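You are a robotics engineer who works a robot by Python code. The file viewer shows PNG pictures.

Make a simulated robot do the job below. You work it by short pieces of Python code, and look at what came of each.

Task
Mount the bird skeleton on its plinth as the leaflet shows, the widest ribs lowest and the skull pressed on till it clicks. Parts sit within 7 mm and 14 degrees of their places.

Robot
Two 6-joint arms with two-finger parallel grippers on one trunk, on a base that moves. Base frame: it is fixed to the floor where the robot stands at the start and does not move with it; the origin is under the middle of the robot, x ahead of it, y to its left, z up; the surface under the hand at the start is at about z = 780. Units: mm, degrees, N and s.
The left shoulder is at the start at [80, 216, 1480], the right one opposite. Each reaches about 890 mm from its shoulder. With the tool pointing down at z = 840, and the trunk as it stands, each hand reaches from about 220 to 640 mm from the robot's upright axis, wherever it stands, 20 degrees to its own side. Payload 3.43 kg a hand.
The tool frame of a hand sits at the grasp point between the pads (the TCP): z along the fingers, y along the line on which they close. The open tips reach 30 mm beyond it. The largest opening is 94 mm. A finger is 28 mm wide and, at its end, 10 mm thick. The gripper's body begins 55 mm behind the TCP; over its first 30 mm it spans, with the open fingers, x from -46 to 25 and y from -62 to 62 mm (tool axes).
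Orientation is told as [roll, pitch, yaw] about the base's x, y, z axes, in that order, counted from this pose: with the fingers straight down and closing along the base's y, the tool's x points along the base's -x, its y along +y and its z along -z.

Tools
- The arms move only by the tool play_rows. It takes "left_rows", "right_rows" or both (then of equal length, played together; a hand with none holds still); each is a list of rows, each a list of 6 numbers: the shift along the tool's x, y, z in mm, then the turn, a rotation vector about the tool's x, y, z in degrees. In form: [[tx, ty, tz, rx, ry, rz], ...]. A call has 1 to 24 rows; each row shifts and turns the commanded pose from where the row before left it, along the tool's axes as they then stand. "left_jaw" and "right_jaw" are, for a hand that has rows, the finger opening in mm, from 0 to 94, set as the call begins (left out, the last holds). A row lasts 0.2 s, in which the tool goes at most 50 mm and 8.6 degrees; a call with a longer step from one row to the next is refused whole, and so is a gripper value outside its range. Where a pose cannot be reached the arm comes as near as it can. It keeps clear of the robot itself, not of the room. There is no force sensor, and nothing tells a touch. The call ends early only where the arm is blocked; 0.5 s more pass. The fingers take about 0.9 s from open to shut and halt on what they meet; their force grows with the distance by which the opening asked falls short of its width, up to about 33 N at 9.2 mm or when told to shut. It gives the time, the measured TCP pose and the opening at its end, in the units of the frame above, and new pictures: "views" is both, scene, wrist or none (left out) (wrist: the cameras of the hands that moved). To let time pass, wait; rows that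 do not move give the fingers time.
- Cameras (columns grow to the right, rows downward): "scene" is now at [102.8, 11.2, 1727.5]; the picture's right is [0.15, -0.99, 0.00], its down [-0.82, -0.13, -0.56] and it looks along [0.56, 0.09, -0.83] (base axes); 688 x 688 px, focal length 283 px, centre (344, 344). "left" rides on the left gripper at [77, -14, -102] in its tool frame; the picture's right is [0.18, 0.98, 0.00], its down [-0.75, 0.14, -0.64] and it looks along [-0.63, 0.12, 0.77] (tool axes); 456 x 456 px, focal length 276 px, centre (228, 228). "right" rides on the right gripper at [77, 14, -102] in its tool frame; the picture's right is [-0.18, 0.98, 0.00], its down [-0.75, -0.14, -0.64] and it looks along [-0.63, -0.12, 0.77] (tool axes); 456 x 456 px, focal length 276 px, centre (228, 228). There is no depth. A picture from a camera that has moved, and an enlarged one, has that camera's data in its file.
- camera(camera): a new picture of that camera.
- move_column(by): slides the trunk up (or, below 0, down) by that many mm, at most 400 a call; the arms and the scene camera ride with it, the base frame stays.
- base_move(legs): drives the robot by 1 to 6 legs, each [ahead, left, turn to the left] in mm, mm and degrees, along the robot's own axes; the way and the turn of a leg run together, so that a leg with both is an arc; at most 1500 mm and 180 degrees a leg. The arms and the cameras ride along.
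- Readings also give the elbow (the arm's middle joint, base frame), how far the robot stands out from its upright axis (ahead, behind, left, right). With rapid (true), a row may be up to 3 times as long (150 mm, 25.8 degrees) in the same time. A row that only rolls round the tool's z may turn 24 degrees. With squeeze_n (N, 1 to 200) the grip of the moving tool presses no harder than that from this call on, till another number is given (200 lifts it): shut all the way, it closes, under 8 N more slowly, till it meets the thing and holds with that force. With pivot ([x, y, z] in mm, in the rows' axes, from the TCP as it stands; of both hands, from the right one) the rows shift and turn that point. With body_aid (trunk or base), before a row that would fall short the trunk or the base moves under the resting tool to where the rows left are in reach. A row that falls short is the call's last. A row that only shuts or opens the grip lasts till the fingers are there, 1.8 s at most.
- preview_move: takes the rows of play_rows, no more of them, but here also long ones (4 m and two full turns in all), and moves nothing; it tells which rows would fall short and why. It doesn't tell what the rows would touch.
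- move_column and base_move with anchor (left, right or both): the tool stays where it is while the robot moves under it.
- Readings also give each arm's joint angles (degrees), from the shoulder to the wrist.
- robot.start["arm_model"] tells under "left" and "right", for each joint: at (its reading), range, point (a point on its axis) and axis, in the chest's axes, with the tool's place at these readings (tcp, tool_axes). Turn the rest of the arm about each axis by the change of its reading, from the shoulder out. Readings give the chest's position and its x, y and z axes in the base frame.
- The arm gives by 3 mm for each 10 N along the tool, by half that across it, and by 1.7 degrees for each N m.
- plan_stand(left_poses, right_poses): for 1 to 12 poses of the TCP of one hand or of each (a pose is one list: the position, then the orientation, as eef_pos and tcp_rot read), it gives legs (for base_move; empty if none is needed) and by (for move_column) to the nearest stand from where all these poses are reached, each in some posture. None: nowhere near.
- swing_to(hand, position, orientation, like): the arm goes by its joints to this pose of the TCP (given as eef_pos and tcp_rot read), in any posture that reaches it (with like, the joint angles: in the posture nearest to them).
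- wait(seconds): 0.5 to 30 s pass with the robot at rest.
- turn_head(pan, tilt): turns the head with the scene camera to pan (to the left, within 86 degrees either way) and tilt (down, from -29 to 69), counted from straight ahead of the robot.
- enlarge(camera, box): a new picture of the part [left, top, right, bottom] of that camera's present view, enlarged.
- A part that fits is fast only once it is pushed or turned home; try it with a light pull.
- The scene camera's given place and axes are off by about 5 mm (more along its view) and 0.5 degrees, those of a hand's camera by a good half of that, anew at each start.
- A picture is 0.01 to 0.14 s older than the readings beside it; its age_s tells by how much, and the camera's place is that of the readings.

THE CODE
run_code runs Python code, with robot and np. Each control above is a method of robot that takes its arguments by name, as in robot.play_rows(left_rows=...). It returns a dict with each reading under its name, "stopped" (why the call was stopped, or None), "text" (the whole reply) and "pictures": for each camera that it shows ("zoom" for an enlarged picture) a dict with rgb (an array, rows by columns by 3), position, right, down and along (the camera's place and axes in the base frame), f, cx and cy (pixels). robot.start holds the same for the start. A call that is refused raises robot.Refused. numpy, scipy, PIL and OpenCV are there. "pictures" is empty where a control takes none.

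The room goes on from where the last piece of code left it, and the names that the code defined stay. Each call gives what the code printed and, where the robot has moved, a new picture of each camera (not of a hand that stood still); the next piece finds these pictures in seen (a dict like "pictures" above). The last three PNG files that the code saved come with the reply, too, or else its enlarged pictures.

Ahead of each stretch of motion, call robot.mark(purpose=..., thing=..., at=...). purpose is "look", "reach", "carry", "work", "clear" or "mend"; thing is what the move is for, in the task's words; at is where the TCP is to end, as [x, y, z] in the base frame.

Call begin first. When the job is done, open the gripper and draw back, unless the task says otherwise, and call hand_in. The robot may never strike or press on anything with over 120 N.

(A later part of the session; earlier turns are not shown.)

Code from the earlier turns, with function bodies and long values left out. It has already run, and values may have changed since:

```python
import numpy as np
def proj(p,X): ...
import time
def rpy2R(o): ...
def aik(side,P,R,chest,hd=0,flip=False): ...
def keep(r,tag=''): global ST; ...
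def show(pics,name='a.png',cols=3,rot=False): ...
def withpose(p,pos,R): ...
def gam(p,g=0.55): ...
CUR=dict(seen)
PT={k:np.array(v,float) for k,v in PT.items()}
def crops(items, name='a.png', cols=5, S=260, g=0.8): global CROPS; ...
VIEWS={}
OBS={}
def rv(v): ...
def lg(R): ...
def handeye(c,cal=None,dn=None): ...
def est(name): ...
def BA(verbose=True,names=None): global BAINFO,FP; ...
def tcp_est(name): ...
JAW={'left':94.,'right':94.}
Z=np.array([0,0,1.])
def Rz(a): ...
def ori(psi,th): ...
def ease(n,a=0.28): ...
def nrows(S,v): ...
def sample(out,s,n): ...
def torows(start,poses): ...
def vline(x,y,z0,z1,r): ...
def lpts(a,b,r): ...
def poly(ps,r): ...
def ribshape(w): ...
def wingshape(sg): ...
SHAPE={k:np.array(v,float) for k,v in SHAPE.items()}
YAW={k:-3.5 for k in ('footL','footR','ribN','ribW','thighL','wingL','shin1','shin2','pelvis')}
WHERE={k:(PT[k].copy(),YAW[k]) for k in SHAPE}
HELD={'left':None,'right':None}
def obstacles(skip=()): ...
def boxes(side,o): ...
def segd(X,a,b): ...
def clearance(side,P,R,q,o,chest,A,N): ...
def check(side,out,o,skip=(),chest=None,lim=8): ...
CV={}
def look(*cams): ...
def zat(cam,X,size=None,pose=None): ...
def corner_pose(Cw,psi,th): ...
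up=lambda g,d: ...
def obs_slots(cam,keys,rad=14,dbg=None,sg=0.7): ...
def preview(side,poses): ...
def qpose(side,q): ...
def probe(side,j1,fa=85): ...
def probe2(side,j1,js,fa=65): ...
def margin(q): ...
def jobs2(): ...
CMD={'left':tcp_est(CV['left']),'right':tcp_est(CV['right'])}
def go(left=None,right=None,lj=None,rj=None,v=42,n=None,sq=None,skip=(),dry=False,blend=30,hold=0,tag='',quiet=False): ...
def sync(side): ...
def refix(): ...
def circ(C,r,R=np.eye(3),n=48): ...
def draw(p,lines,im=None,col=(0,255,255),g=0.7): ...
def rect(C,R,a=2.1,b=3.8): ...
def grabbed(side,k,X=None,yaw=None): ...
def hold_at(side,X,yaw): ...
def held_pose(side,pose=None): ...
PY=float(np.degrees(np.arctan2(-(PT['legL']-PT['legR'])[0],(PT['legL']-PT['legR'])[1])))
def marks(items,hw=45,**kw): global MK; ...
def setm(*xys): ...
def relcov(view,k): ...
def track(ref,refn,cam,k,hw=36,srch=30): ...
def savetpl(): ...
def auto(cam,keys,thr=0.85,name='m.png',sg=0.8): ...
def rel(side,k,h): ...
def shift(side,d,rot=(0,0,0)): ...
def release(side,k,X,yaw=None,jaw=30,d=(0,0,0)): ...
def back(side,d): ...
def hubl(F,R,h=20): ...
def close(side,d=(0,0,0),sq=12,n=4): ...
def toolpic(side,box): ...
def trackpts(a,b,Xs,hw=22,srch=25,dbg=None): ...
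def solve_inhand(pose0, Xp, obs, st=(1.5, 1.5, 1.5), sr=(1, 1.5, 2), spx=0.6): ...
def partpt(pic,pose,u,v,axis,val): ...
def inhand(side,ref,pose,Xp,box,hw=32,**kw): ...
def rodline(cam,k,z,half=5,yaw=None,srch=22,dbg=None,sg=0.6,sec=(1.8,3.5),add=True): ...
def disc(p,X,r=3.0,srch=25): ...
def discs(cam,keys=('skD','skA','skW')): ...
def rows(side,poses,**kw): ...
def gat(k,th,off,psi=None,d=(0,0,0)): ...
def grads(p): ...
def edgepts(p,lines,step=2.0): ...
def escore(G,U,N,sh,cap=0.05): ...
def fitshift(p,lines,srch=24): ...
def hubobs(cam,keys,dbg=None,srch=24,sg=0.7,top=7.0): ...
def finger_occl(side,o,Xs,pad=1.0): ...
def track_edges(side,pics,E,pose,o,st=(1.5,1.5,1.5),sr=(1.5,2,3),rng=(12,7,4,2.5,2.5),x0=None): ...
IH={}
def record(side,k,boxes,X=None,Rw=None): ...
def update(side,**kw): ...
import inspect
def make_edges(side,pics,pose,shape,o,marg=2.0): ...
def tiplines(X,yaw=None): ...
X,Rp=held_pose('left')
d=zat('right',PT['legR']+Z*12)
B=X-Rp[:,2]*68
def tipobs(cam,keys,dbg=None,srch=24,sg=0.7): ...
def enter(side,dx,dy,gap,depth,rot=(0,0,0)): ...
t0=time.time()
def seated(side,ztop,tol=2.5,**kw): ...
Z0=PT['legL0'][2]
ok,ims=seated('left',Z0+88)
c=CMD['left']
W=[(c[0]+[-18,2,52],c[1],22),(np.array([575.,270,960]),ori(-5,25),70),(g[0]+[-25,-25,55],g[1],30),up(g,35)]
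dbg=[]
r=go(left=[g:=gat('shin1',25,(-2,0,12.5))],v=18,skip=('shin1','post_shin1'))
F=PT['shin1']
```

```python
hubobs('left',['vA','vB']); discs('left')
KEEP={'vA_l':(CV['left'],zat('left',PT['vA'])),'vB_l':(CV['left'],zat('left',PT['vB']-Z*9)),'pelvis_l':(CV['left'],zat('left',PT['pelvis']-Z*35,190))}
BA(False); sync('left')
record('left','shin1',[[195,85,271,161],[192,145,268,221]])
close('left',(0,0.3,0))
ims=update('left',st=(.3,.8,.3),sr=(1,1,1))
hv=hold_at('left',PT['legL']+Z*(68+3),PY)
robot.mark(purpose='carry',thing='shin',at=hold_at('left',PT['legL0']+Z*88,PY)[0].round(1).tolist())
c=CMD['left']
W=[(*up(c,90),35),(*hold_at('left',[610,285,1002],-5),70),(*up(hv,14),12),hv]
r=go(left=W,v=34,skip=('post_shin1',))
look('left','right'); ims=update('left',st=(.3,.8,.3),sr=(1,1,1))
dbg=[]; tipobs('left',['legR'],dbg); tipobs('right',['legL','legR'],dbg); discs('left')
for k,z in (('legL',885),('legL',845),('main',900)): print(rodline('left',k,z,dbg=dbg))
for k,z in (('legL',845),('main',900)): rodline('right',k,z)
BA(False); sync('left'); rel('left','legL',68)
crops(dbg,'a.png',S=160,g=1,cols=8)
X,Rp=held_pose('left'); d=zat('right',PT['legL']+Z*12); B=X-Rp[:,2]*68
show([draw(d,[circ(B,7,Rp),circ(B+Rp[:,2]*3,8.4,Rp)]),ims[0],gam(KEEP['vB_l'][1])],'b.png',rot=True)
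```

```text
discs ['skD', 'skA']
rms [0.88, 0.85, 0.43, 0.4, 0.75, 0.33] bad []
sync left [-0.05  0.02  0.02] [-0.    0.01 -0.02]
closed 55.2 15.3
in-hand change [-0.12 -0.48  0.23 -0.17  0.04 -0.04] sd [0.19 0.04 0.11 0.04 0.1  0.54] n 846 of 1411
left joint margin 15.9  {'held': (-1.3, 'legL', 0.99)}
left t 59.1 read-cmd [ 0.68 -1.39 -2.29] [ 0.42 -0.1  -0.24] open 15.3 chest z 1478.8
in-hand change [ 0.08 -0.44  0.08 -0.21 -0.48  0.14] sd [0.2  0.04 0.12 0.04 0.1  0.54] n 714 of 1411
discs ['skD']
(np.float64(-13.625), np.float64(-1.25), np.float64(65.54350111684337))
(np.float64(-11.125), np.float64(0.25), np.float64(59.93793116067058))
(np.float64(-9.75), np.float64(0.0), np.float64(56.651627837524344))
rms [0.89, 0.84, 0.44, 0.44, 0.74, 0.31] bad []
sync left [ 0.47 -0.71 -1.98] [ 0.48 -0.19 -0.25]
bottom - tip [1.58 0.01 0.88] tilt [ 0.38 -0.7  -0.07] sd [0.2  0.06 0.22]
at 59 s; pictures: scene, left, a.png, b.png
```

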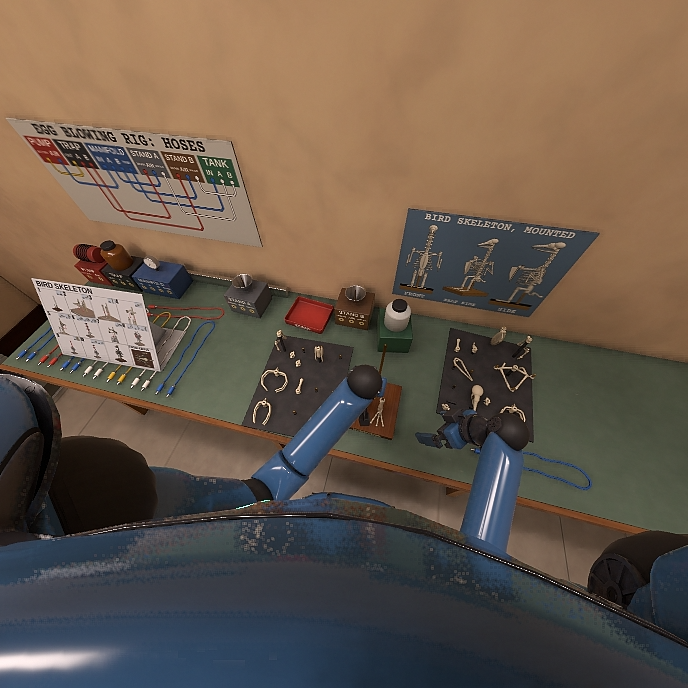

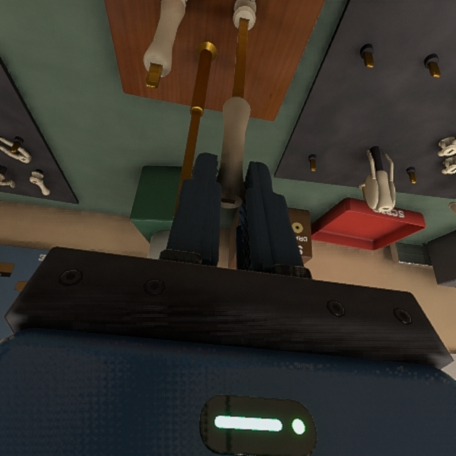

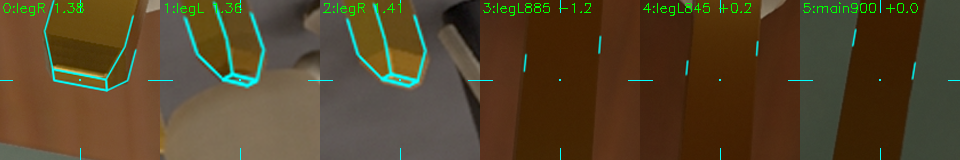

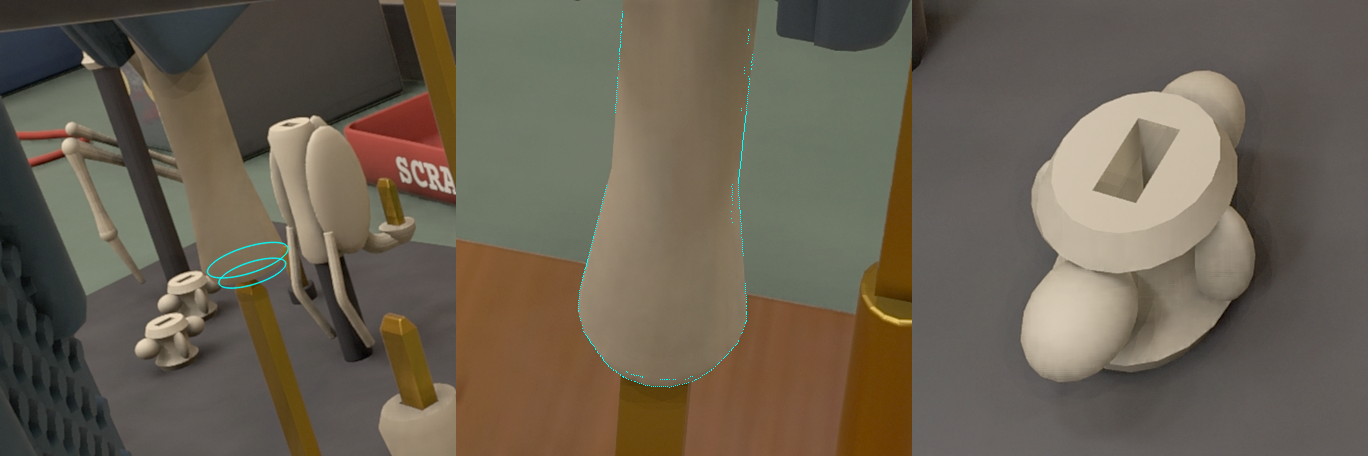

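```python
def sil(p,X,Rp,prof):
    d=X-p['position']; a=Rp[:,2]; s=np.cross(d,a); s/=np.linalg.norm(s)
    return [np.array([X+a*z+sg*s*r for r,z in prof]) for sg in (1,-1)]
L=sil(d,X,Rp,[(7,-68),(8.4,-65),(6.6,-46),(6.6,-25)])+[circ(B,7,Rp)]
q=dict(d); q['rgb']=draw(d,L); crops([('model',q,proj(d,B+Z*8),75),('raw',dict(d,rgb=gam(d,.7)),proj(d,B+Z*8),75)],S=450,g=1)
print(proj(d,B+Rz(PY)@[1,0,0])-proj(d,B),proj(d,B+Rz(PY)@[0,1,0])-proj(d,B),proj(d,B+Z)-proj(d,B))
```

```text
[-4.04  1.98] [2.55 0.64] [1.46 4.38]
at 59 s; pictures: a.png
```

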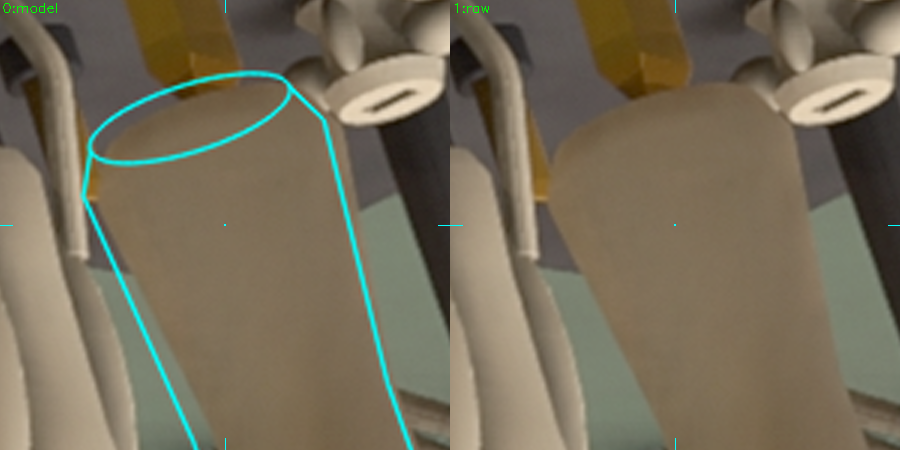

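```python
r=enter('left',-0.4,0.0,1.6,9,(-0.3,0.2,0.0))
look('left'); tipobs('left',['legR']); discs('left')
for k,z in (('legL',870),('legL',845),('main',900)): rodline('left',k,z)
BA(False); sync('left'); update('left',st=(.4,.8,.4),sr=(1,.5,1)); rel('left','legL',68)
show([gam(zat('right',PT['legL']))],'b.png',rot=True)
```

```text
left t 60.5 read-cmd [-1.94  1.22  1.27] [-0.3   0.12  0.06] open 15.4  
discs []
rms [0.88, 0.85, 0.44, 0.44, 0.73, 0.3] bad []
sync left [-0.76  0.52  1.29] [-0.34  0.1   0.06]
in-hand change [ 0.14 -0.46  0.07 -0.11 -0.71  0.05] sd [0.22 0.05 0.13 0.04 0.11 0.54] n 684 of 1411
bottom - tip [ 0.32 -0.34 -8.46] tilt [-0.16 -0.61 -0.1 ] sd [0.22 0.07 0.22]
at 60 s; pictures: scene, left, b.png
```

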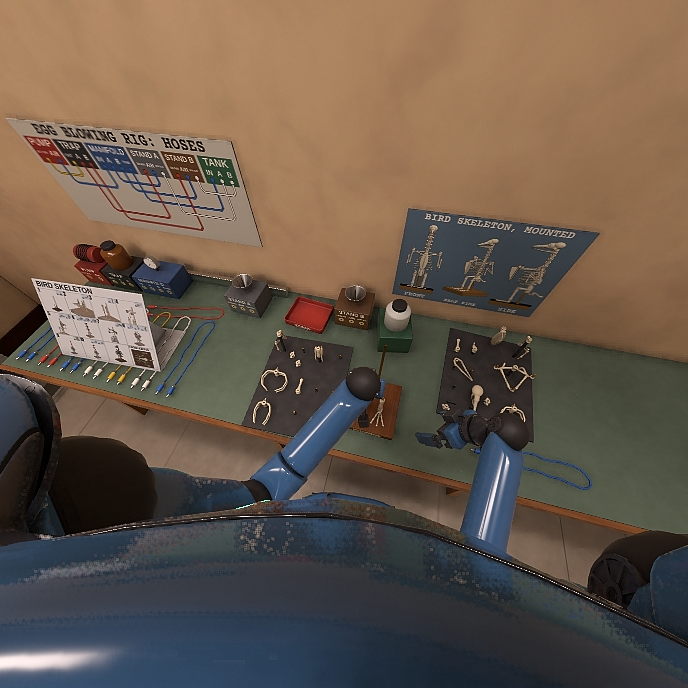

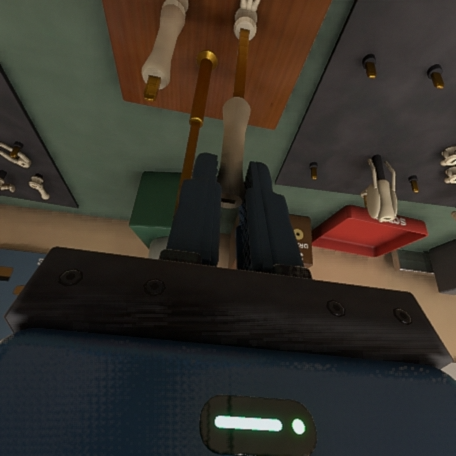

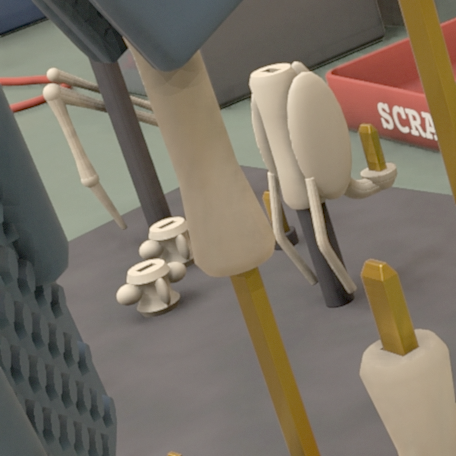

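```python
r=go(left=[shift('left',[-0.3,0.2,-77.8],[0.1,0.1,0.1])],v=16,skip=('legL','footL'))
ok,ims=seated('left',Z0+88)
assert ok
release('left','shin1',PT['legL0']+Z*88,jaw=32)
for vn in [v for v in VIEWS if (v,'thighL') in OBS and v[0]=='s']: OBS[vn,'thighL']=np.r_[OBS[vn,'thighL'][:2],1.2]
YAW['thighL']=-3.2
g=gat('thighL',25,(3.5,0,17.8))
robot.mark(purpose='reach',thing='thigh',at=g[0].round(1).tolist())
c=CMD['left']
W=[(c[0]+[-14,2,50],c[1],22),(g[0]+[-12,-60,85],g[1],60),up(g,32)]
r=go(left=W,v=40)
look('left'); dbg=[]; hubobs('left',['thighL','vA','pelvis'],dbg); discs('left'); BA(False); sync('left')
r=go(left=[g:=gat('thighL',25,(3.5,0,17.8))],v=18,skip=('thighL','post_thighL'))
look('left'); hubobs('left',['thighL','vA'],dbg); discs('left'); BA(False); sync('left')
F=PT['thighL']; print(CMD['left'][1].T@(F-CMD['left'][0]),relcov(CV['left'],'thighL'),F)
crops(dbg,'b.png',S=160,g=1); p=zat('left',F-Z*5); show([draw(p,hubl(F,Rz(-3.2),16))],rot=True)
```

```text
left joint margin 15.9  {}
left t 62.1 read-cmd [-0.82 -1.    0.06] [-0.17 -0.05 -0.14] open 15.4 chest z 1478.8
rms [0.87, 0.84, 0.44, 0.44, 0.73, 0.3] bad []
sync left [-0.51 -0.73  0.2 ] [-0.17 -0.09 -0.19]
in-hand change [ 0.28 -0.59  0.62 -0.04  0.3   0.09] sd [0.3  0.06 0.18 0.06 0.15 0.69] n 646 of 1411
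top above seat 0.42 xy [589.1  180.72] tilt [-0.03  0.38 -0.15]
released 63.0 31.6
left joint margin 15.2  {'tipA': (6.9, 'shin1', 0.0)}
left t 65.3 read-cmd [0.39 3.23 0.8 ] [0.19 0.09 0.18] open 31.6 chest z 1478.8
discs []
rms [1.08, 1.14, 0.84, 0.59, 0.73, 0.42] bad [(('l30', 'vA'), [5.2, 3.8]), (('l30', 'pelvis'), [-6.2, -6.8])]
sync left [ 0.68  1.29 -1.37] [ 0.75  0.24 -0.15]
left joint margin 38.5  {'tipA': (7.2, 'bench', 0.86), 'tipB': (7.2, 'bench', 0.86)}
left t 66.1 read-cmd [ 1.3   0.03 -0.75] [-0.28 -0.09  0.17] open 31.6 chest z 1478.8
discs []
rms [1.1, 1.14, 0.84, 0.58, 0.71, 0.42] bad [(('l30', 'vA'), [5.1, 3.5]), (('l30', 'pelvis'), [-6.4, -6.9])]
sync left [ 0.17 -0.2  -0.99] [-0.25 -0.07  0.19]
[ 3.12  0.3  16.55] [0.42 0.06 0.28] [611.46 418.38 810.05]
at 66 s; pictures: scene, left, b.png, a.png
```

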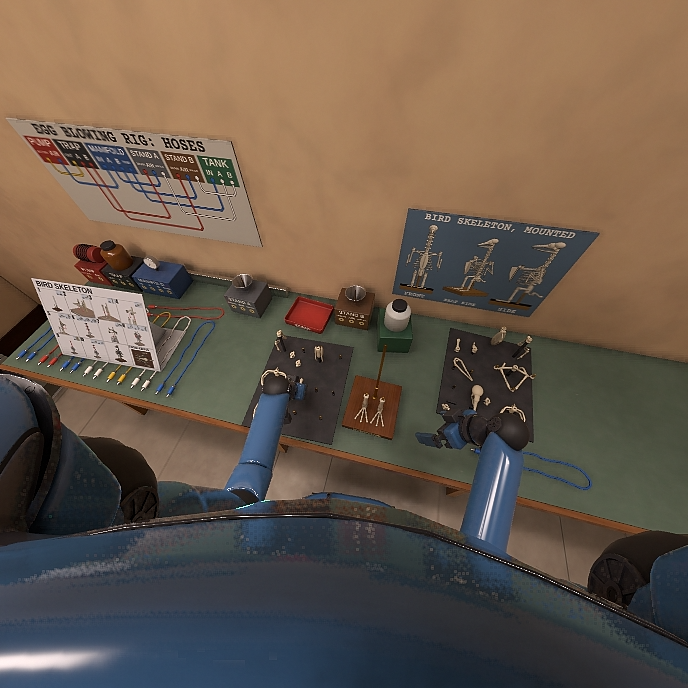

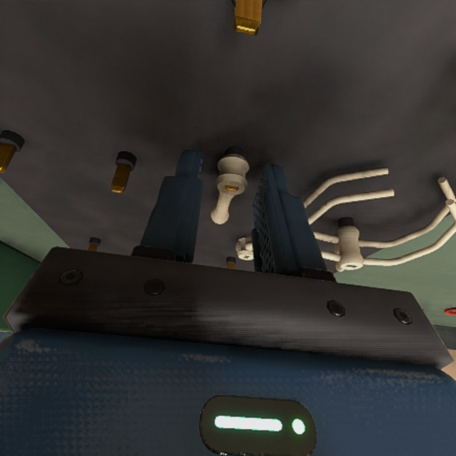

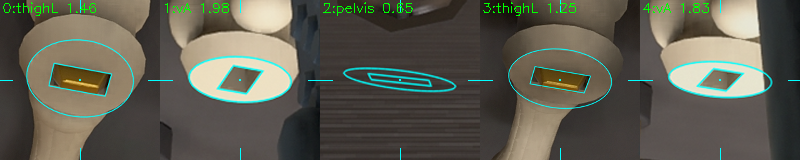

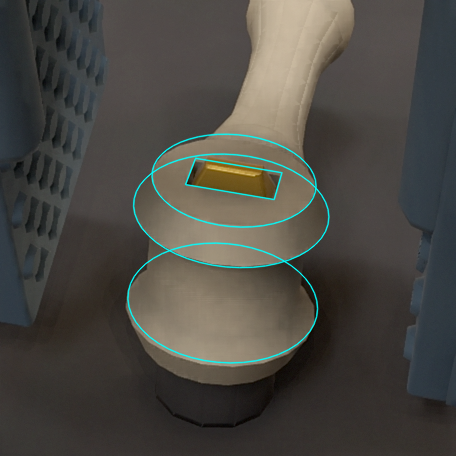

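```python
del OBS['l30','pelvis']
def visible(cam,X,pad=3):
    uv=proj(withpose(CUR[cam],*est(CV[cam])),X); N=688 if cam=='scene' else 456
    if not(12<uv[0]<N-12 and 12<uv[1]<N-12) or (np.array(X)-CUR[cam]['position'])@CUR[cam]['along']<20: return False
    if cam=='scene': return True
    P,R=tcp_est(CV[cam]); return not finger_occl(cam,ST[cam+'_opening'],np.array([R.T@(X-P)]),pad)[0]
_ho,_to=hubobs,tipobs
def hubobs(cam,keys,dbg=None,**kw): _ho(cam,[k for k in keys if visible(cam,PT[k])],dbg,**kw)
def tipobs(cam,keys,dbg=None,**kw): _to(cam,[k for k in keys if visible(cam,PT[k])],dbg,**kw)
dbg=[]; hubobs('left',['ribW'],dbg); BA(False); sync('left')
F=PT['thighL']; o=CMD['left'][1].T@(F-CMD['left'][0]); print(o,F)
SHAPE['thighL']=SHAPE['thighR']=np.array(vline(0,0,-13,-3,8.2)+lpts([10,0,-8],[45,0,-7],5.5))
record('left','thighL',[[194,148,270,224]])
close('left',(0,o[1],0.5))
ims=update('left',st=(.5,.8,.6),sr=(1,1,1))
hv=hold_at('left',PT['legL']+Z*(16+4.5),PY)
robot.mark(purpose='carry',thing='thigh',at=hold_at('left',PT['legL0']+Z*104,PY)[0].round(1).tolist())
c=CMD['left']
W=[(*up(c,50),22),(*hold_at('left',[588,250,950],-6),50),(*up(hv,12),10),hv]
r=go(left=W,v=32,skip=('post_thighL',))
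look('left'); ims+=update('left',st=(.5,.8,.6),sr=(1,1,1))
tipobs('left',['legR','collar'],dbg); discs('left')
for k,z in (('main',900),): print(rodline('left',k,z,dbg=dbg))
crops(dbg,'a.png',S=160,g=1,cols=8)
BA(False); sync('left'); rel('left','legL',16)
X,Rp=held_pose('left'); d=zat('right',PT['legL']+Z*8); B=X-Rp[:,2]*16; c=zat('left',PT['legL']+Z*5)
show([draw(d,[circ(B,7,Rp),circ(B+Rp[:,2]*3,8.4,Rp)]),ims[1],draw(c,tiplines(PT['legL']))],'b.png',rot=True)
```

```text
rms [0.88, 0.84, 0.44, 0.43, 0.73, 0.31] bad []
sync left [0.43 0.4  0.6 ] [ 0.01 -0.01  0.02]
[ 3.32  0.28 16.25] [611.58 418.79 810.83]
closed 68.7 14.7
in-hand change [-0.16 -0.66 -0.49 -0.64 -0.26  0.31] sd [0.2  0.04 0.13 0.2  0.22 0.15] n 486 of 1459
left joint margin 16.1  {'tipA': (7.0, 'legL', 0.99), 'tipB': (6.2, 'legL', 0.99), 'held': (-1.7, 'legL', 0.99)}
left t 71.8 read-cmd [-1.05  0.17  3.4 ] [-0.12  0.05  0.14] open 14.7 chest z 1478.8
in-hand change [-0.29 -0.7  -0.43 -0.91 -0.62  0.22] sd [0.25 0.05 0.17 0.19 0.27 0.17] n 383 of 1459
discs []
(np.float64(1.5), np.float64(0.0), np.float64(61.55230347646469))
rms [0.87, 0.84, 0.44, 0.43, 0.73, 0.3] bad []
sync left [-1.55 -0.57  3.6 ] [-0.13  0.04  0.22]
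bottom - tip [-1.51 -0.96  8.18] tilt [-0.44 -0.29  0.14] sd [0.26 0.11 0.25]
at 72 s; pictures: scene, left, a.png, b.png
```

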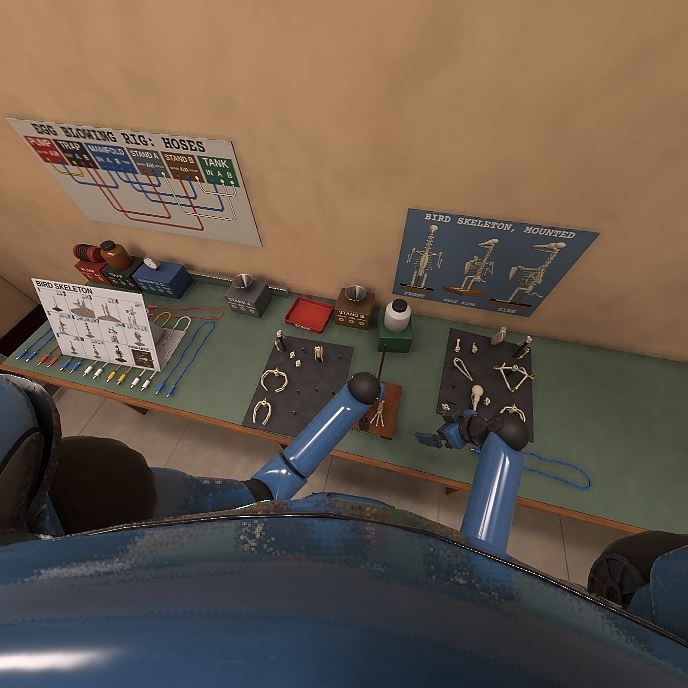

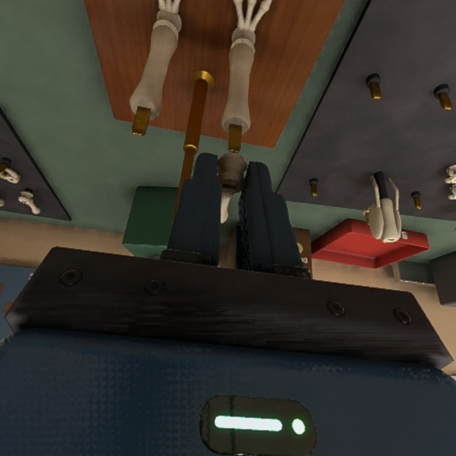

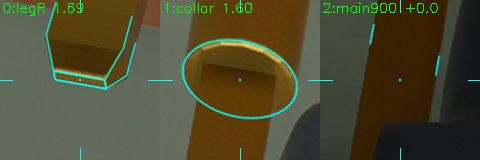

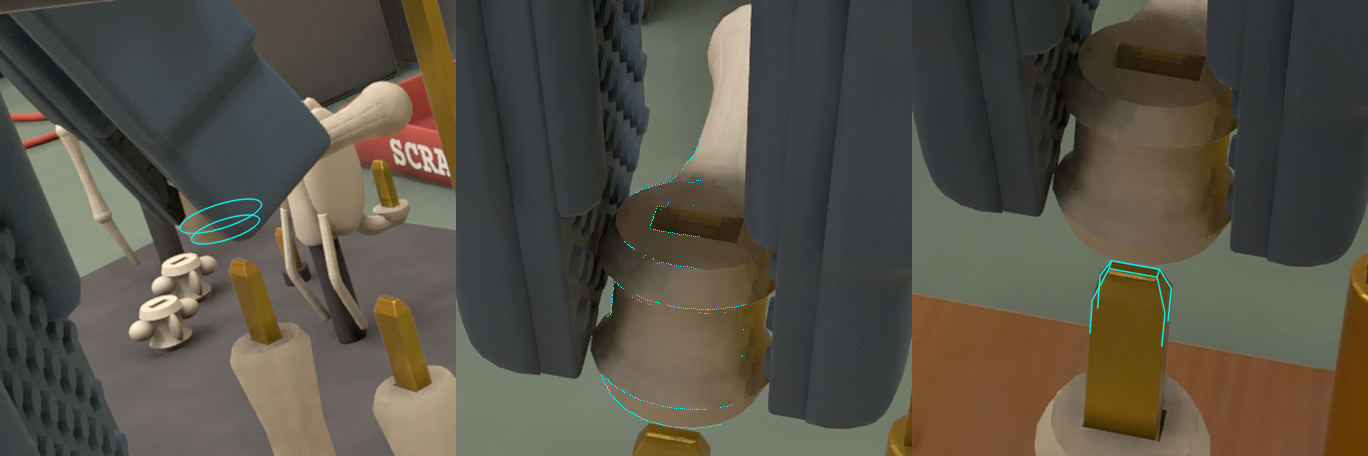

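```python
_to('left',['legL']); hubobs('left',['pelvis','vC'])
look('scene'); dbg=[]; _to('scene',['main'],dbg,srch=10); hubobs('scene',['ribN','ribW','vA','vB','pelvis','vC','vD','jaw','girdle','thighR','tail'],srch=10); discs('scene')
BA(False); sync('left'); rel('left','legL',16)
def resid(vn):
    p,R=est(vn); return {k:((lambda y:(y[:2]/y[2]-n[:2])*1660)(R.T@(PT[k]-p))).round(1).tolist() for (v,k),n in OBS.items() if v==vn}
print(resid(CV['left'])); print(resid(CV['scene']))
X,Rp=held_pose('left'); e=Rz(PY).T@(X-Rp[:,2]*16-PT['legL'])
r=go(left=[shift('left',[-e[0],-e[1],2.0-e[2]],[0.4,0.2,0])],n=2,skip=('legL','shin1'))
look('left'); tipobs('left',['legR','collar']); hubobs('left',['pelvis','vC']); rodline('left','legL',PT['legL'][2]-11,half=3)
BA(False); sync('left'); rel('left','legL',16)
X,Rp=held_pose('left'); d=zat('right',PT['legL']+Z*8); B=X-Rp[:,2]*16
show([draw(d,[circ(B,7,Rp),circ(B+Rp[:,2]*3,8.4,Rp)])],'b.png',rot=True)
```

```text
discs ['skD', 'skA', 'skW']
rms [0.86, 0.84, 0.43, 0.44, 0.73, 0.3] bad []
sync left [-0.25  0.07  0.28] [ 0.05 -0.02  0.01]
bottom - tip [-1.72 -0.89  8.48] tilt [-0.39 -0.3   0.15] sd [0.18 0.05 0.16]
{'legR': [0.0, -0.3], 'collar': [-0.8, 0.2], 'main@l32_900': [-0.2, -0.0], 'legL': [0.1, 0.3], 'pelvis': [0.3, 0.2]}
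{'main': [0.1, 0.4], 'ribN': [-0.1, 0.1], 'ribW': [-0.1, -0.2], 'vA': [-0.1, -0.2], 'vB': [0.1, 0.1], 'pelvis': [0.3, 0.2], 'vC': [0.1, 0.2], 'vD': [-0.1, 0.0], 'jaw': [0.3, -0.0], 'girdle': [-0.0, 0.0], 'thighR': [0.0, -0.3], 'tail': [-0.0, -0.0], 'skD': [-0.1, -0.0], 'skA': [-0.2, -0.2], 'skW': [-0.0, -0.1]}
left joint margin 15.9  {}
left t 72.5 read-cmd [ 0.4   1.53 -0.12] [-0.47 -0.12 -0.1 ] open 14.7 chest z 1478.8
rms [0.88, 0.85, 0.43, 0.42, 0.73, 0.3] bad []
sync left [-0.1   1.01 -1.31] [-0.5  -0.14 -0.03]
bottom - tip [-0.24  0.76  0.72] tilt [-0.47 -0.29  0.11] sd [0.18 0.05 0.16]
at 73 s; pictures: scene, left, b.png
```

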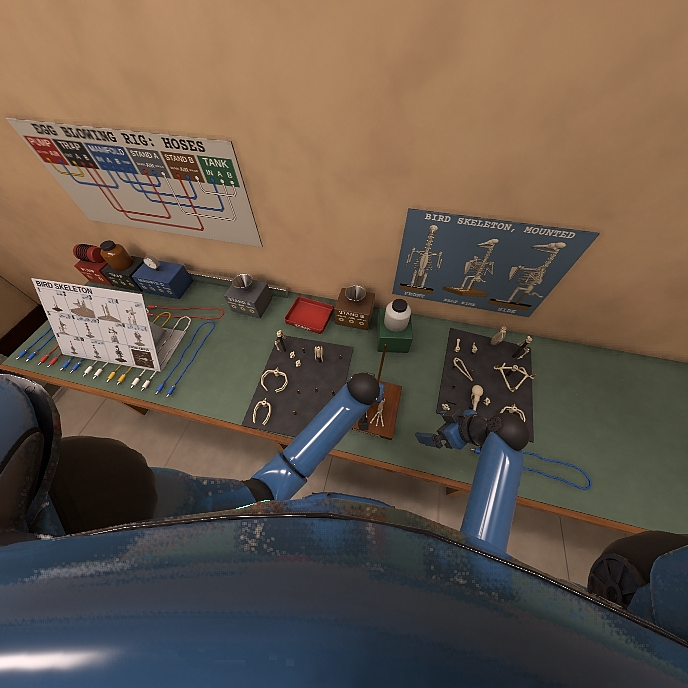

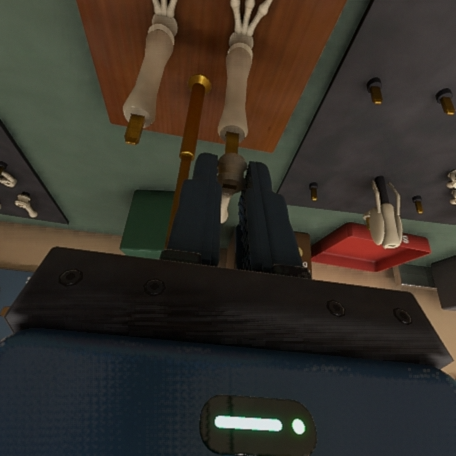

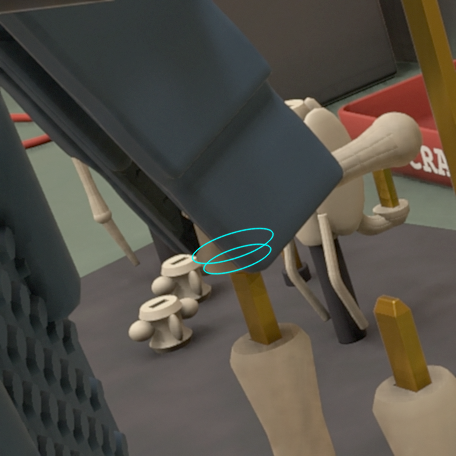

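```python
r=enter('left',0.2,-0.6,0.7,7)
look('left'); tipobs('left',['legR','collar']); hubobs('left',['pelvis','vC'])
BA(False); sync('left'); x0=IH['left']['x'].copy(); ims=update('left',st=(1,.8,1.5),sr=(1,2,1)); rel('left','legL',16)
X,Rp=held_pose('left'); dep=PT['legL'][2]-(X[2]-16)
assert dep>4.5 and np.abs(IH['left']['x']-x0)[:3].max()<1.2
r=go(left=[shift('left',[0,0,-(17.7-dep)])],n=3,skip=('legL','shin1'))
ok,ims=seated('left',Z0+104)
show(ims+[gam(zat('right',PT['legL']-Z*10))],rot=True)
```

```text
left t 73.8 read-cmd [-0.12 -1.76  0.39] [0.52 0.26 0.14] open 14.7  
rms [0.87, 0.85, 0.43, 0.43, 0.73, 0.3] bad []
sync left [-0.08 -0.68  1.  ] [0.52 0.2  0.06]
in-hand change [-0.33 -0.72 -0.48 -0.7  -0.82  0.03] sd [0.27 0.05 0.18 0.19 0.29 0.18] n 388 of 1459
bottom - tip [-0.14 -0.17 -6.06] tilt [ 0.23 -0.3  -0.02] sd [0.23 0.11 0.19]
left joint margin 15.8  {}
left t 74.7 read-cmd [-1.05 -0.07  1.43] [-0.19 -0.02 -0.1 ] open 14.8 chest z 1479.7
rms [0.86, 0.84, 0.43, 0.43, 0.72, 0.3] bad []
sync left [-0.76  0.08  1.54] [-0.18 -0.08 -0.06]
in-hand change [-0.09 -0.7  -0.65 -0.59 -0.77  0.02] sd [0.26 0.05 0.17 0.19 0.28 0.18] n 401 of 1459
top above seat 1.53 xy [589.49 181.45] tilt [ 0.16 -0.35 -0.09]
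at 75 s; pictures: scene, left, a.png
```

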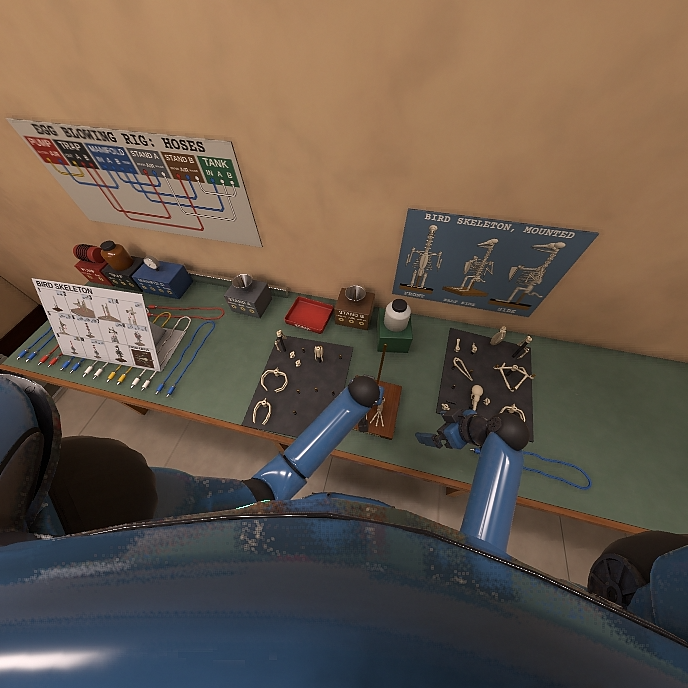

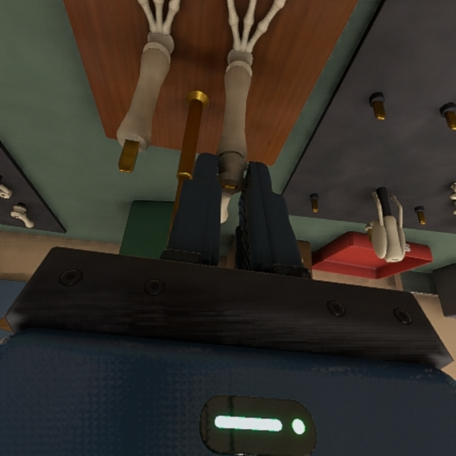

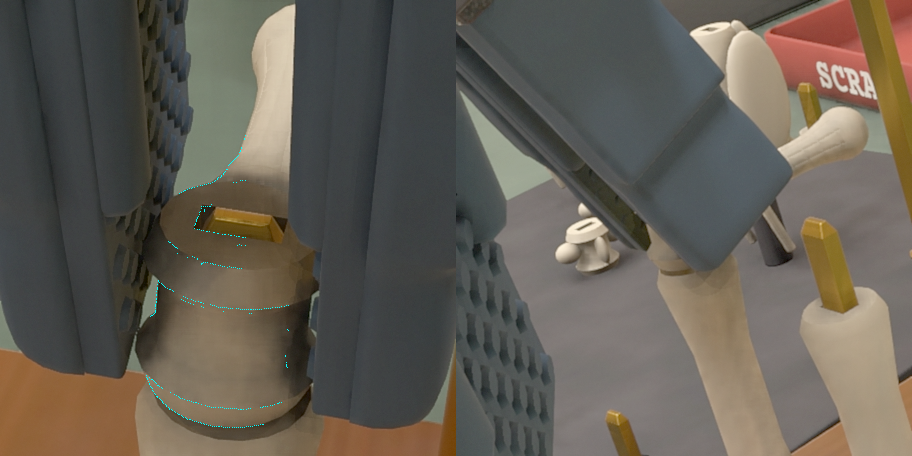

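```python
PT['tpeg']=PT['pelvis']+Rz(YAW['pelvis'])@[33,0,-33]
tipobs('left',['legR','collar']); hubobs('left',['pelvis','vC']); look('right','scene'); tipobs('right',['legR']); hubobs('right',['vA','pelvis','vC']); rodline('right','main',900); rodline('right','main',940)
_to('scene',['main'],srch=10); hubobs('scene',['ribN','ribW','vA','vB','pelvis','vC','vD','jaw','girdle','thighR','tail'],srch=10); discs('scene'); BA(False); sync('left')
it=[]
for cam in ('left','right','scene'):
    p=zat(cam,PT['pelvis']+[15,0,-35]); it.append((cam,p,proj(p,PT['pelvis']+[15,0,-35]),p['f']*48/np.linalg.norm(PT['pelvis']-p['position'])))
p=zat('scene',PT['tail']); it.append(('tail',p,proj(p,PT['tail']+[20,0,-10]),70))
crops(it,S=340,cols=4)
```

```text
discs ['skD', 'skA', 'skW']
rms [0.86, 0.88, 0.42, 0.44, 0.78, 0.3] bad []
sync left [0.12 0.18 0.03] [ 0.01 -0.01 -0.  ]
at 75 s; pictures: a.png
```

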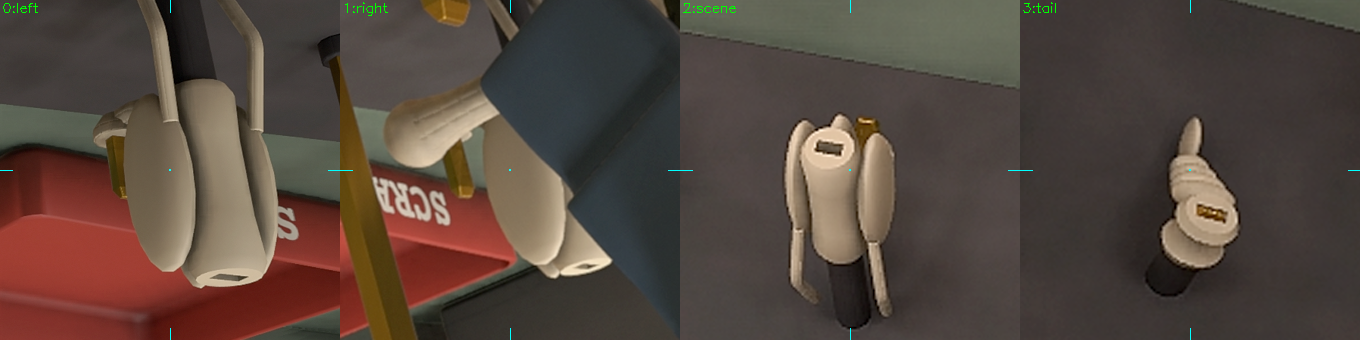

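```python
MK=[(CV['left'],'tpeg'),(CV['right'],'tpeg'),(CV['scene'],'tpeg')]; setm((123,197,2.5),(466,197,1.5),(868,119,1.5))
BA(False); print(PT['tpeg'],Rz(YAW['pelvis']).T@(PT['tpeg']-PT['pelvis']),PT['tail'],PT['pelvis'],PT['thighR'])
YAW['pelvis']=-3.2; YAW['tail']=YAW['thighR']=-9.9
SHAPE['pelvis']=np.array(vline(0,0,-46,-4,8)+poly([[6,10,-4],[6,10,-47]],3.5)+poly([[6,-10,-4],[6,-10,-47]],3.5)+poly([[6,10,-4],[14,10,-16],[14,10,-34],[6,10,-47]],3)+poly([[6,-10,-4],[14,-10,-16],[14,-10,-34],[6,-10,-47]],3)+poly([[10,0,-3],[12,0,-20],[14,0,-45],[28,0,-54]],3.5)+poly([[-4,11,-38],[-5,13,-62],[3,11,-83]],2)+poly([[-4,-11,-38],[-5,-13,-62],[3,-11,-83]],2)+vline(33,0,-55,-35,4))
for k in WHERE:
    if k in('pelvis','tail','thighR','girdle','vC','vD','jaw','ribW','ribN','vA','vB'): WHERE[k]=(PT[k].copy(),YAW[k])
def reach(side,poses,xy,zs=np.arange(1160,1509,12.)):
    ms=np.array([min(margin(aik(side,P,R,[xy[0],xy[1],z])) for P,R in poses) for z in zs]); ok=zs[ms>2]
    return (f'{ok.min():.0f}-{ok.max():.0f}' if len(ok) else 'NO')+f'({ms.max():.0f})'
for th in (15,20,25):
    R=ori(-9.9,th); off=np.array([10.5,0,20.]); a=(PT['tail']-R@off,R); R2=ori(-3.2,th); b=(PT['tpeg']-Z*2-R2@off,R2)
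    A,N=obstacles(('tail',)); HELD['right']=None
    print(th,{k:(round(v[0],1),v[1]) for k,v in clearance('right',*b,None,14,None,A,N).items() if v[0]<12})
    for xy in ((121,181),(150,181),(170,190)): print('  ',xy,reach('right',[a,up(a,35)],xy),reach('right',[b,up(b,30)],xy))
gT=gat('thighR',25,(3.5,0,17.8)); R=ori(PY,25); pT=(PT['legR']-Z*2-R@[3.5,0,17.8],R)
for xy in ((121,181),(150,181),(170,190)): print('thigh',xy,reach('right',[gT,up(gT,35)],xy),reach('right',[pT,up(pT,35)],xy))
```

```text
rms [0.86, 0.88, 0.43, 0.44, 0.78, 0.3] bad []
[780.96 365.15 845.82] [ 31.21  -1.62 -33.15] [ 868.15 -205.47  820.83] [749.91 368.67 878.97] [ 869.01 -144.56  810.8 ]
15 {'tipA': (np.float64(1.2), 'pelvis'), 'tipB': (np.float64(4.8), 'pelvis'), 'fingA': (np.float64(4.2), 'pelvis'), 'fingB': (np.float64(4.2), 'pelvis')}
   (121, 181) 1160-1268(18) 1160-1196(8)
   (150, 181) 1160-1328(22) 1160-1280(12)
   (170, 190) 1160-1364(23) 1160-1340(12)
20 {'tipA': (np.float64(1.2), 'pelvis'), 'tipB': (np.float64(4.8), 'pelvis'), 'fingA': (np.float64(2.0), 'pelvis'), 'fingB': (np.float64(2.1), 'pelvis')}
   (121, 181) 1160-1304(22) 1160-1244(13)
   (150, 181) 1160-1364(25) 1160-1316(11)
   (170, 190) 1160-1388(26) 1160-1364(11)
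25 {'tipA': (np.float64(1.2), 'pelvis'), 'tipB': (np.float64(4.8), 'pelvis'), 'fingA': (np.float64(-0.1), 'pelvis'), 'fingB': (np.float64(-0.0), 'pelvis')}
   (121, 181) 1160-1340(26) 1160-1280(12)
   (150, 181) 1160-1388(29) 1160-1340(10)
   (170, 190) 1160-1412(30) 1160-1376(9)
thigh (121, 181) 1160-1352(27) 1316-1508(20)
thigh (150, 181) 1160-1400(30) 1316-1508(17)
thigh (170, 190) 1160-1424(31) 1328-1508(17)
at 75 s; pictures: none, as the robot has not moved
```

```python
for P,psi,th in (([640,500,975],-40,45),([660,520,990],-45,50),([640,480,965],-30,50),([680,540,1000],-55,55),([620,470,960],-25,45)):
    R=ori(psi,th); P=np.array(P,float); cam=P+R@handeye('left')[0]; y=handeye('left')[1].T@R.T@(PT['tpeg']-cam)
    print(P,psi,th,reach('left',[(P,R)],(121,181)),'cam',cam,'az',np.degrees(np.arctan2(*(PT['tpeg']-cam)[1::-1])).round(),'px',228+276*y[:2]/y[2])
gT=gat('thighR',25,(3.5,0,17.8))
WL=(np.array([640.,480,965]),ori(-30,50))
c=CMD['left']
JAW['left']=32; h=HELD['left']; HELD['left']=None; WHERE['thighL']=(PT['legL0']+Z*104,PY)
go(left=[(c[0]+[-14,2,45],c[1],22),(np.array([590.,330,975]),ori(-12,38),60),WL],right=[(np.array([640.,-110,1010]),ori(15,27),80),up(gT,32+145)],dry=True)
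HELD['left']=h; WHERE.pop('thighL')
```

```text
[640. 500. 975.] -40 45 1244-1508(22) cam [532.79 570.48 994.49] az -40.0 px [211.29 127.19]
[660. 520. 990.] -45 50 1220-1508(25) cam [558.48 600.41 998.31] az -47.0 px [206.24  94.81]
[640. 480. 965.] -30 50 1160-1508(21) cam [521.13 531.39 973.31] az -33.0 px [199.04 109.57]
[ 680.  540. 1000.] -55 55 1244-1508(27) cam [593.85 637.01 997.07] az -55.0 px [215.49  69.29]
[620. 470. 960.] -25 45 1196-1508(20) cam [498.2  510.33 979.49] az -27.0 px [197.77 135.38]
left joint margin 13.4  {'tipB': (7.4, 'thighL', 0.0)}
right joint margin 11.7  {}
rows 13 {'left': (344, array([ 3.1, 34.7, 22.7,  2.7,  3.2,  2.8])), 'right': (403, array([35.3, 35.7, 18.2,  4.6,  0.4,  5.5]))} every row is in reach
at 75 s; pictures: scene
```

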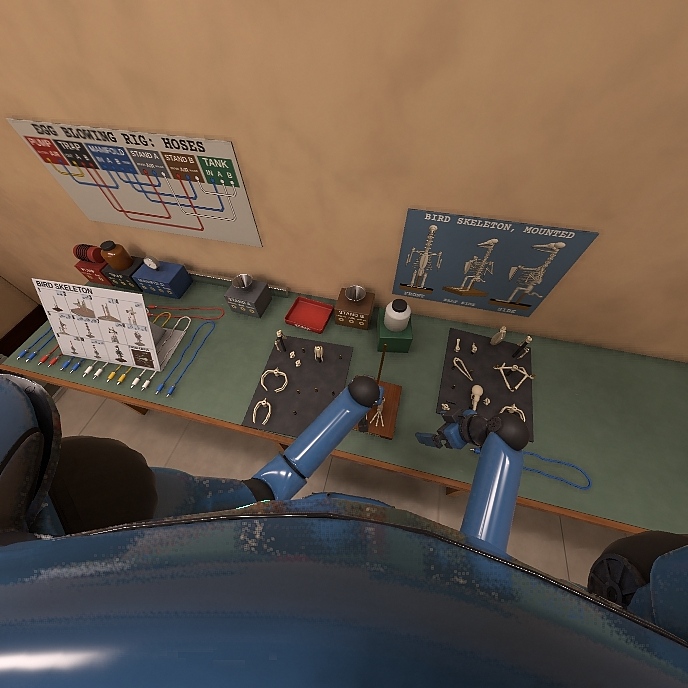

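```python
WL=(np.array([660.,520,965]),ori(-45,55)); print(reach('left',[WL],(121,181)))
release('left','thighL',PT['legL0']+Z*104,jaw=32,d=(0,0,-1.2))
e=tcp_est(CV['right']); print(e[0]-CMD['right'][0]); CMD['right']=e
robot.mark(purpose='reach',thing='thigh',at=gT[0].round(1).tolist())
c=CMD['left']
r=go(left=[(c[0]+[-14,2,45],c[1],22),(np.array([590.,340,975]),ori(-18,40),60),WL],right=[(np.array([640.,-110,1010]),ori(15,27),80),up(gT,38+145)],rj=32,lj=44)
def column(by,anchor=None):
    kw=dict(by=by); 
    if anchor: kw['anchor']=anchor
    z0=ST['chest position'][2]; r=keep(robot.move_column(**kw))
    for s in ('left','right'):
        if anchor not in (s,'both'): CMD[s]=up(CMD[s],by)
        print(s,'read-cmd',np.array(r[s+'_eef_pos'])-CMD[s][0],lg(rpy2R(r[s+'_tcp_rot'])@CMD[s][1].T))
    print('t',r['time'],'chest',r['chest position'],r['stopped'] or '')
    if r['stopped']: print(r['text'])
column(-145,'left')
look('right','left'); dbg=[]; hubobs('right',['thighR','tail','jaw'],dbg); hubobs('left',['pelvis','vA','vB'],dbg); BA(False); sync('right'); sync('left')
crops(dbg,'b.png',S=160,g=1,cols=8)
```

```text
1160-1508(25)
released 75.5 32.2
[ 1.72 -0.33 -0.95]
left joint margin 14.5  {}
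right joint margin 12.0  {}
left t 78.5 read-cmd [ 1.5  2.5 -3.1] [ 0.15 -0.01  0.06] open 44.1 chest z 1479.7
right t 78.5 read-cmd [-1.62 -0.69 -1.11] [0.07 0.39 0.1 ] open 31.7 chest z 1479.7
left read-cmd [ 1.2  2.8 -2.8] [ 0.04 -0.04  0.08]
right read-cmd [-1.02 -0.39 -0.31] [0.05 0.3  0.1 ]
t 81.3 chest [127.0, 181.1, 1337.7] 
rms [0.87, 0.88, 0.43, 0.44, 0.76, 0.31] bad []
sync right [-0.82 -0.03 -0.22] [0.09 0.24 0.12]
sync left [ 0.65  2.23 -2.3 ] [ 0.04 -0.02 -0.05]
at 81 s; pictures: scene, right, left, b.png
```

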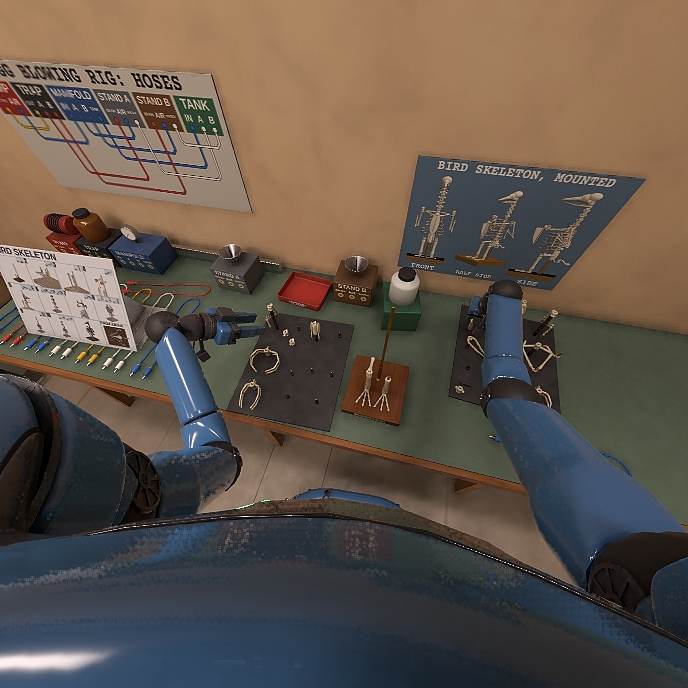

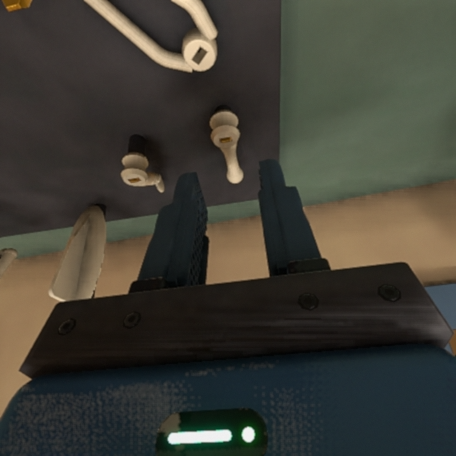

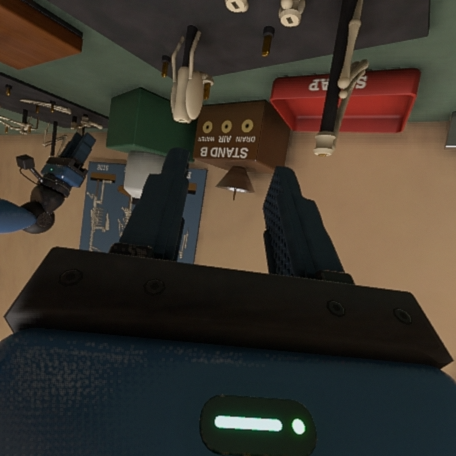

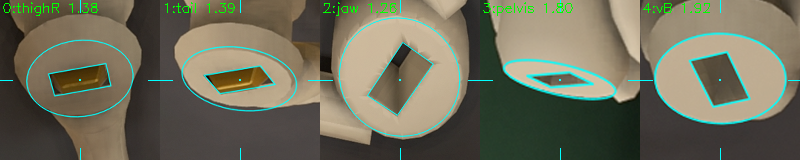

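```python
discs('left'); hubobs('left',['wingL']); dbg=[]
_to('left',['tpeg'],dbg)
BA(False); print(PT['tpeg'],Rz(YAW['pelvis']).T@(PT['tpeg']-PT['pelvis']))
KEEP['pelvis_side']=(CV['left'],zat('left',PT['pelvis']+[12,0,-38],110)); KEEP['wingL_side']=(CV['left'],zat('left',PT['wingL']-Z*55,170))
KEEP['jaw_r']=(CV['right'],zat('right',PT['jaw']+[-25,-15,0],170)); KEEP['tail_r']=(CV['right'],zat('right',PT['tail']+[10,0,-8]))
P,R=CMD['right']; gz=zat('left',P-R[:,2]*70,76)
def boxl(lo,hi,P,R):
    C=np.array([[a,b,c] for a in (lo[0],hi[0]) for b in (lo[1],hi[1]) for c in (lo[2],hi[2])])@R.T+P
    return [C[[i,j]] for i in range(8) for j in range(i) if bin(i^j).count('1')==1]
gi=draw(gz,sum([boxl(lo,hi,P,R) for n_,lo,hi in boxes('right',32) if n_ in('box','cam')],[]),g=.55)
r=go(right=[gT:=gat('thighR',25,(3.5,0,17.8))],v=18,skip=('thighR','post_thighR'))
look('right'); hubobs('right',['thighR','jaw'],dbg); hubobs('right',['tail'],dbg,top=6.3); BA(False); sync('right')
F=PT['thighR']; print(CMD['right'][1].T@(F-CMD['right'][0]),relcov(CV['right'],'thighR'),F)
crops(dbg,'b.png',S=160,g=1); p=zat('right',F-Z*5); show([draw(p,hubl(F,Rz(-9.9),16)),gi,gam(KEEP['pelvis_side'][1]),gam(KEEP['tail_r'][1])],rot=True,cols=4)
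```

```text
discs ['skD', 'skA', 'skW']
rms [0.87, 0.88, 0.44, 0.43, 0.76, 0.3] bad []
[782.4  366.23 844.68] [ 32.41  -0.66 -34.18]
right joint margin 13.1  {}
right t 82.4 read-cmd [ 1.15  0.88 -1.01] [-0.39 -0.14  0.13] open 31.7 chest z 1337.7
rms [0.87, 0.89, 0.44, 0.4, 0.74, 0.31] bad []
sync right [ 0.17 -0.09 -0.29] [-0.39 -0.23  0.16]
[ 3.6   0.41 17.45] [0.38 0.13 0.27] [ 869.01 -144.27  810.6 ]
at 82 s; pictures: scene, right, b.png, a.png
```

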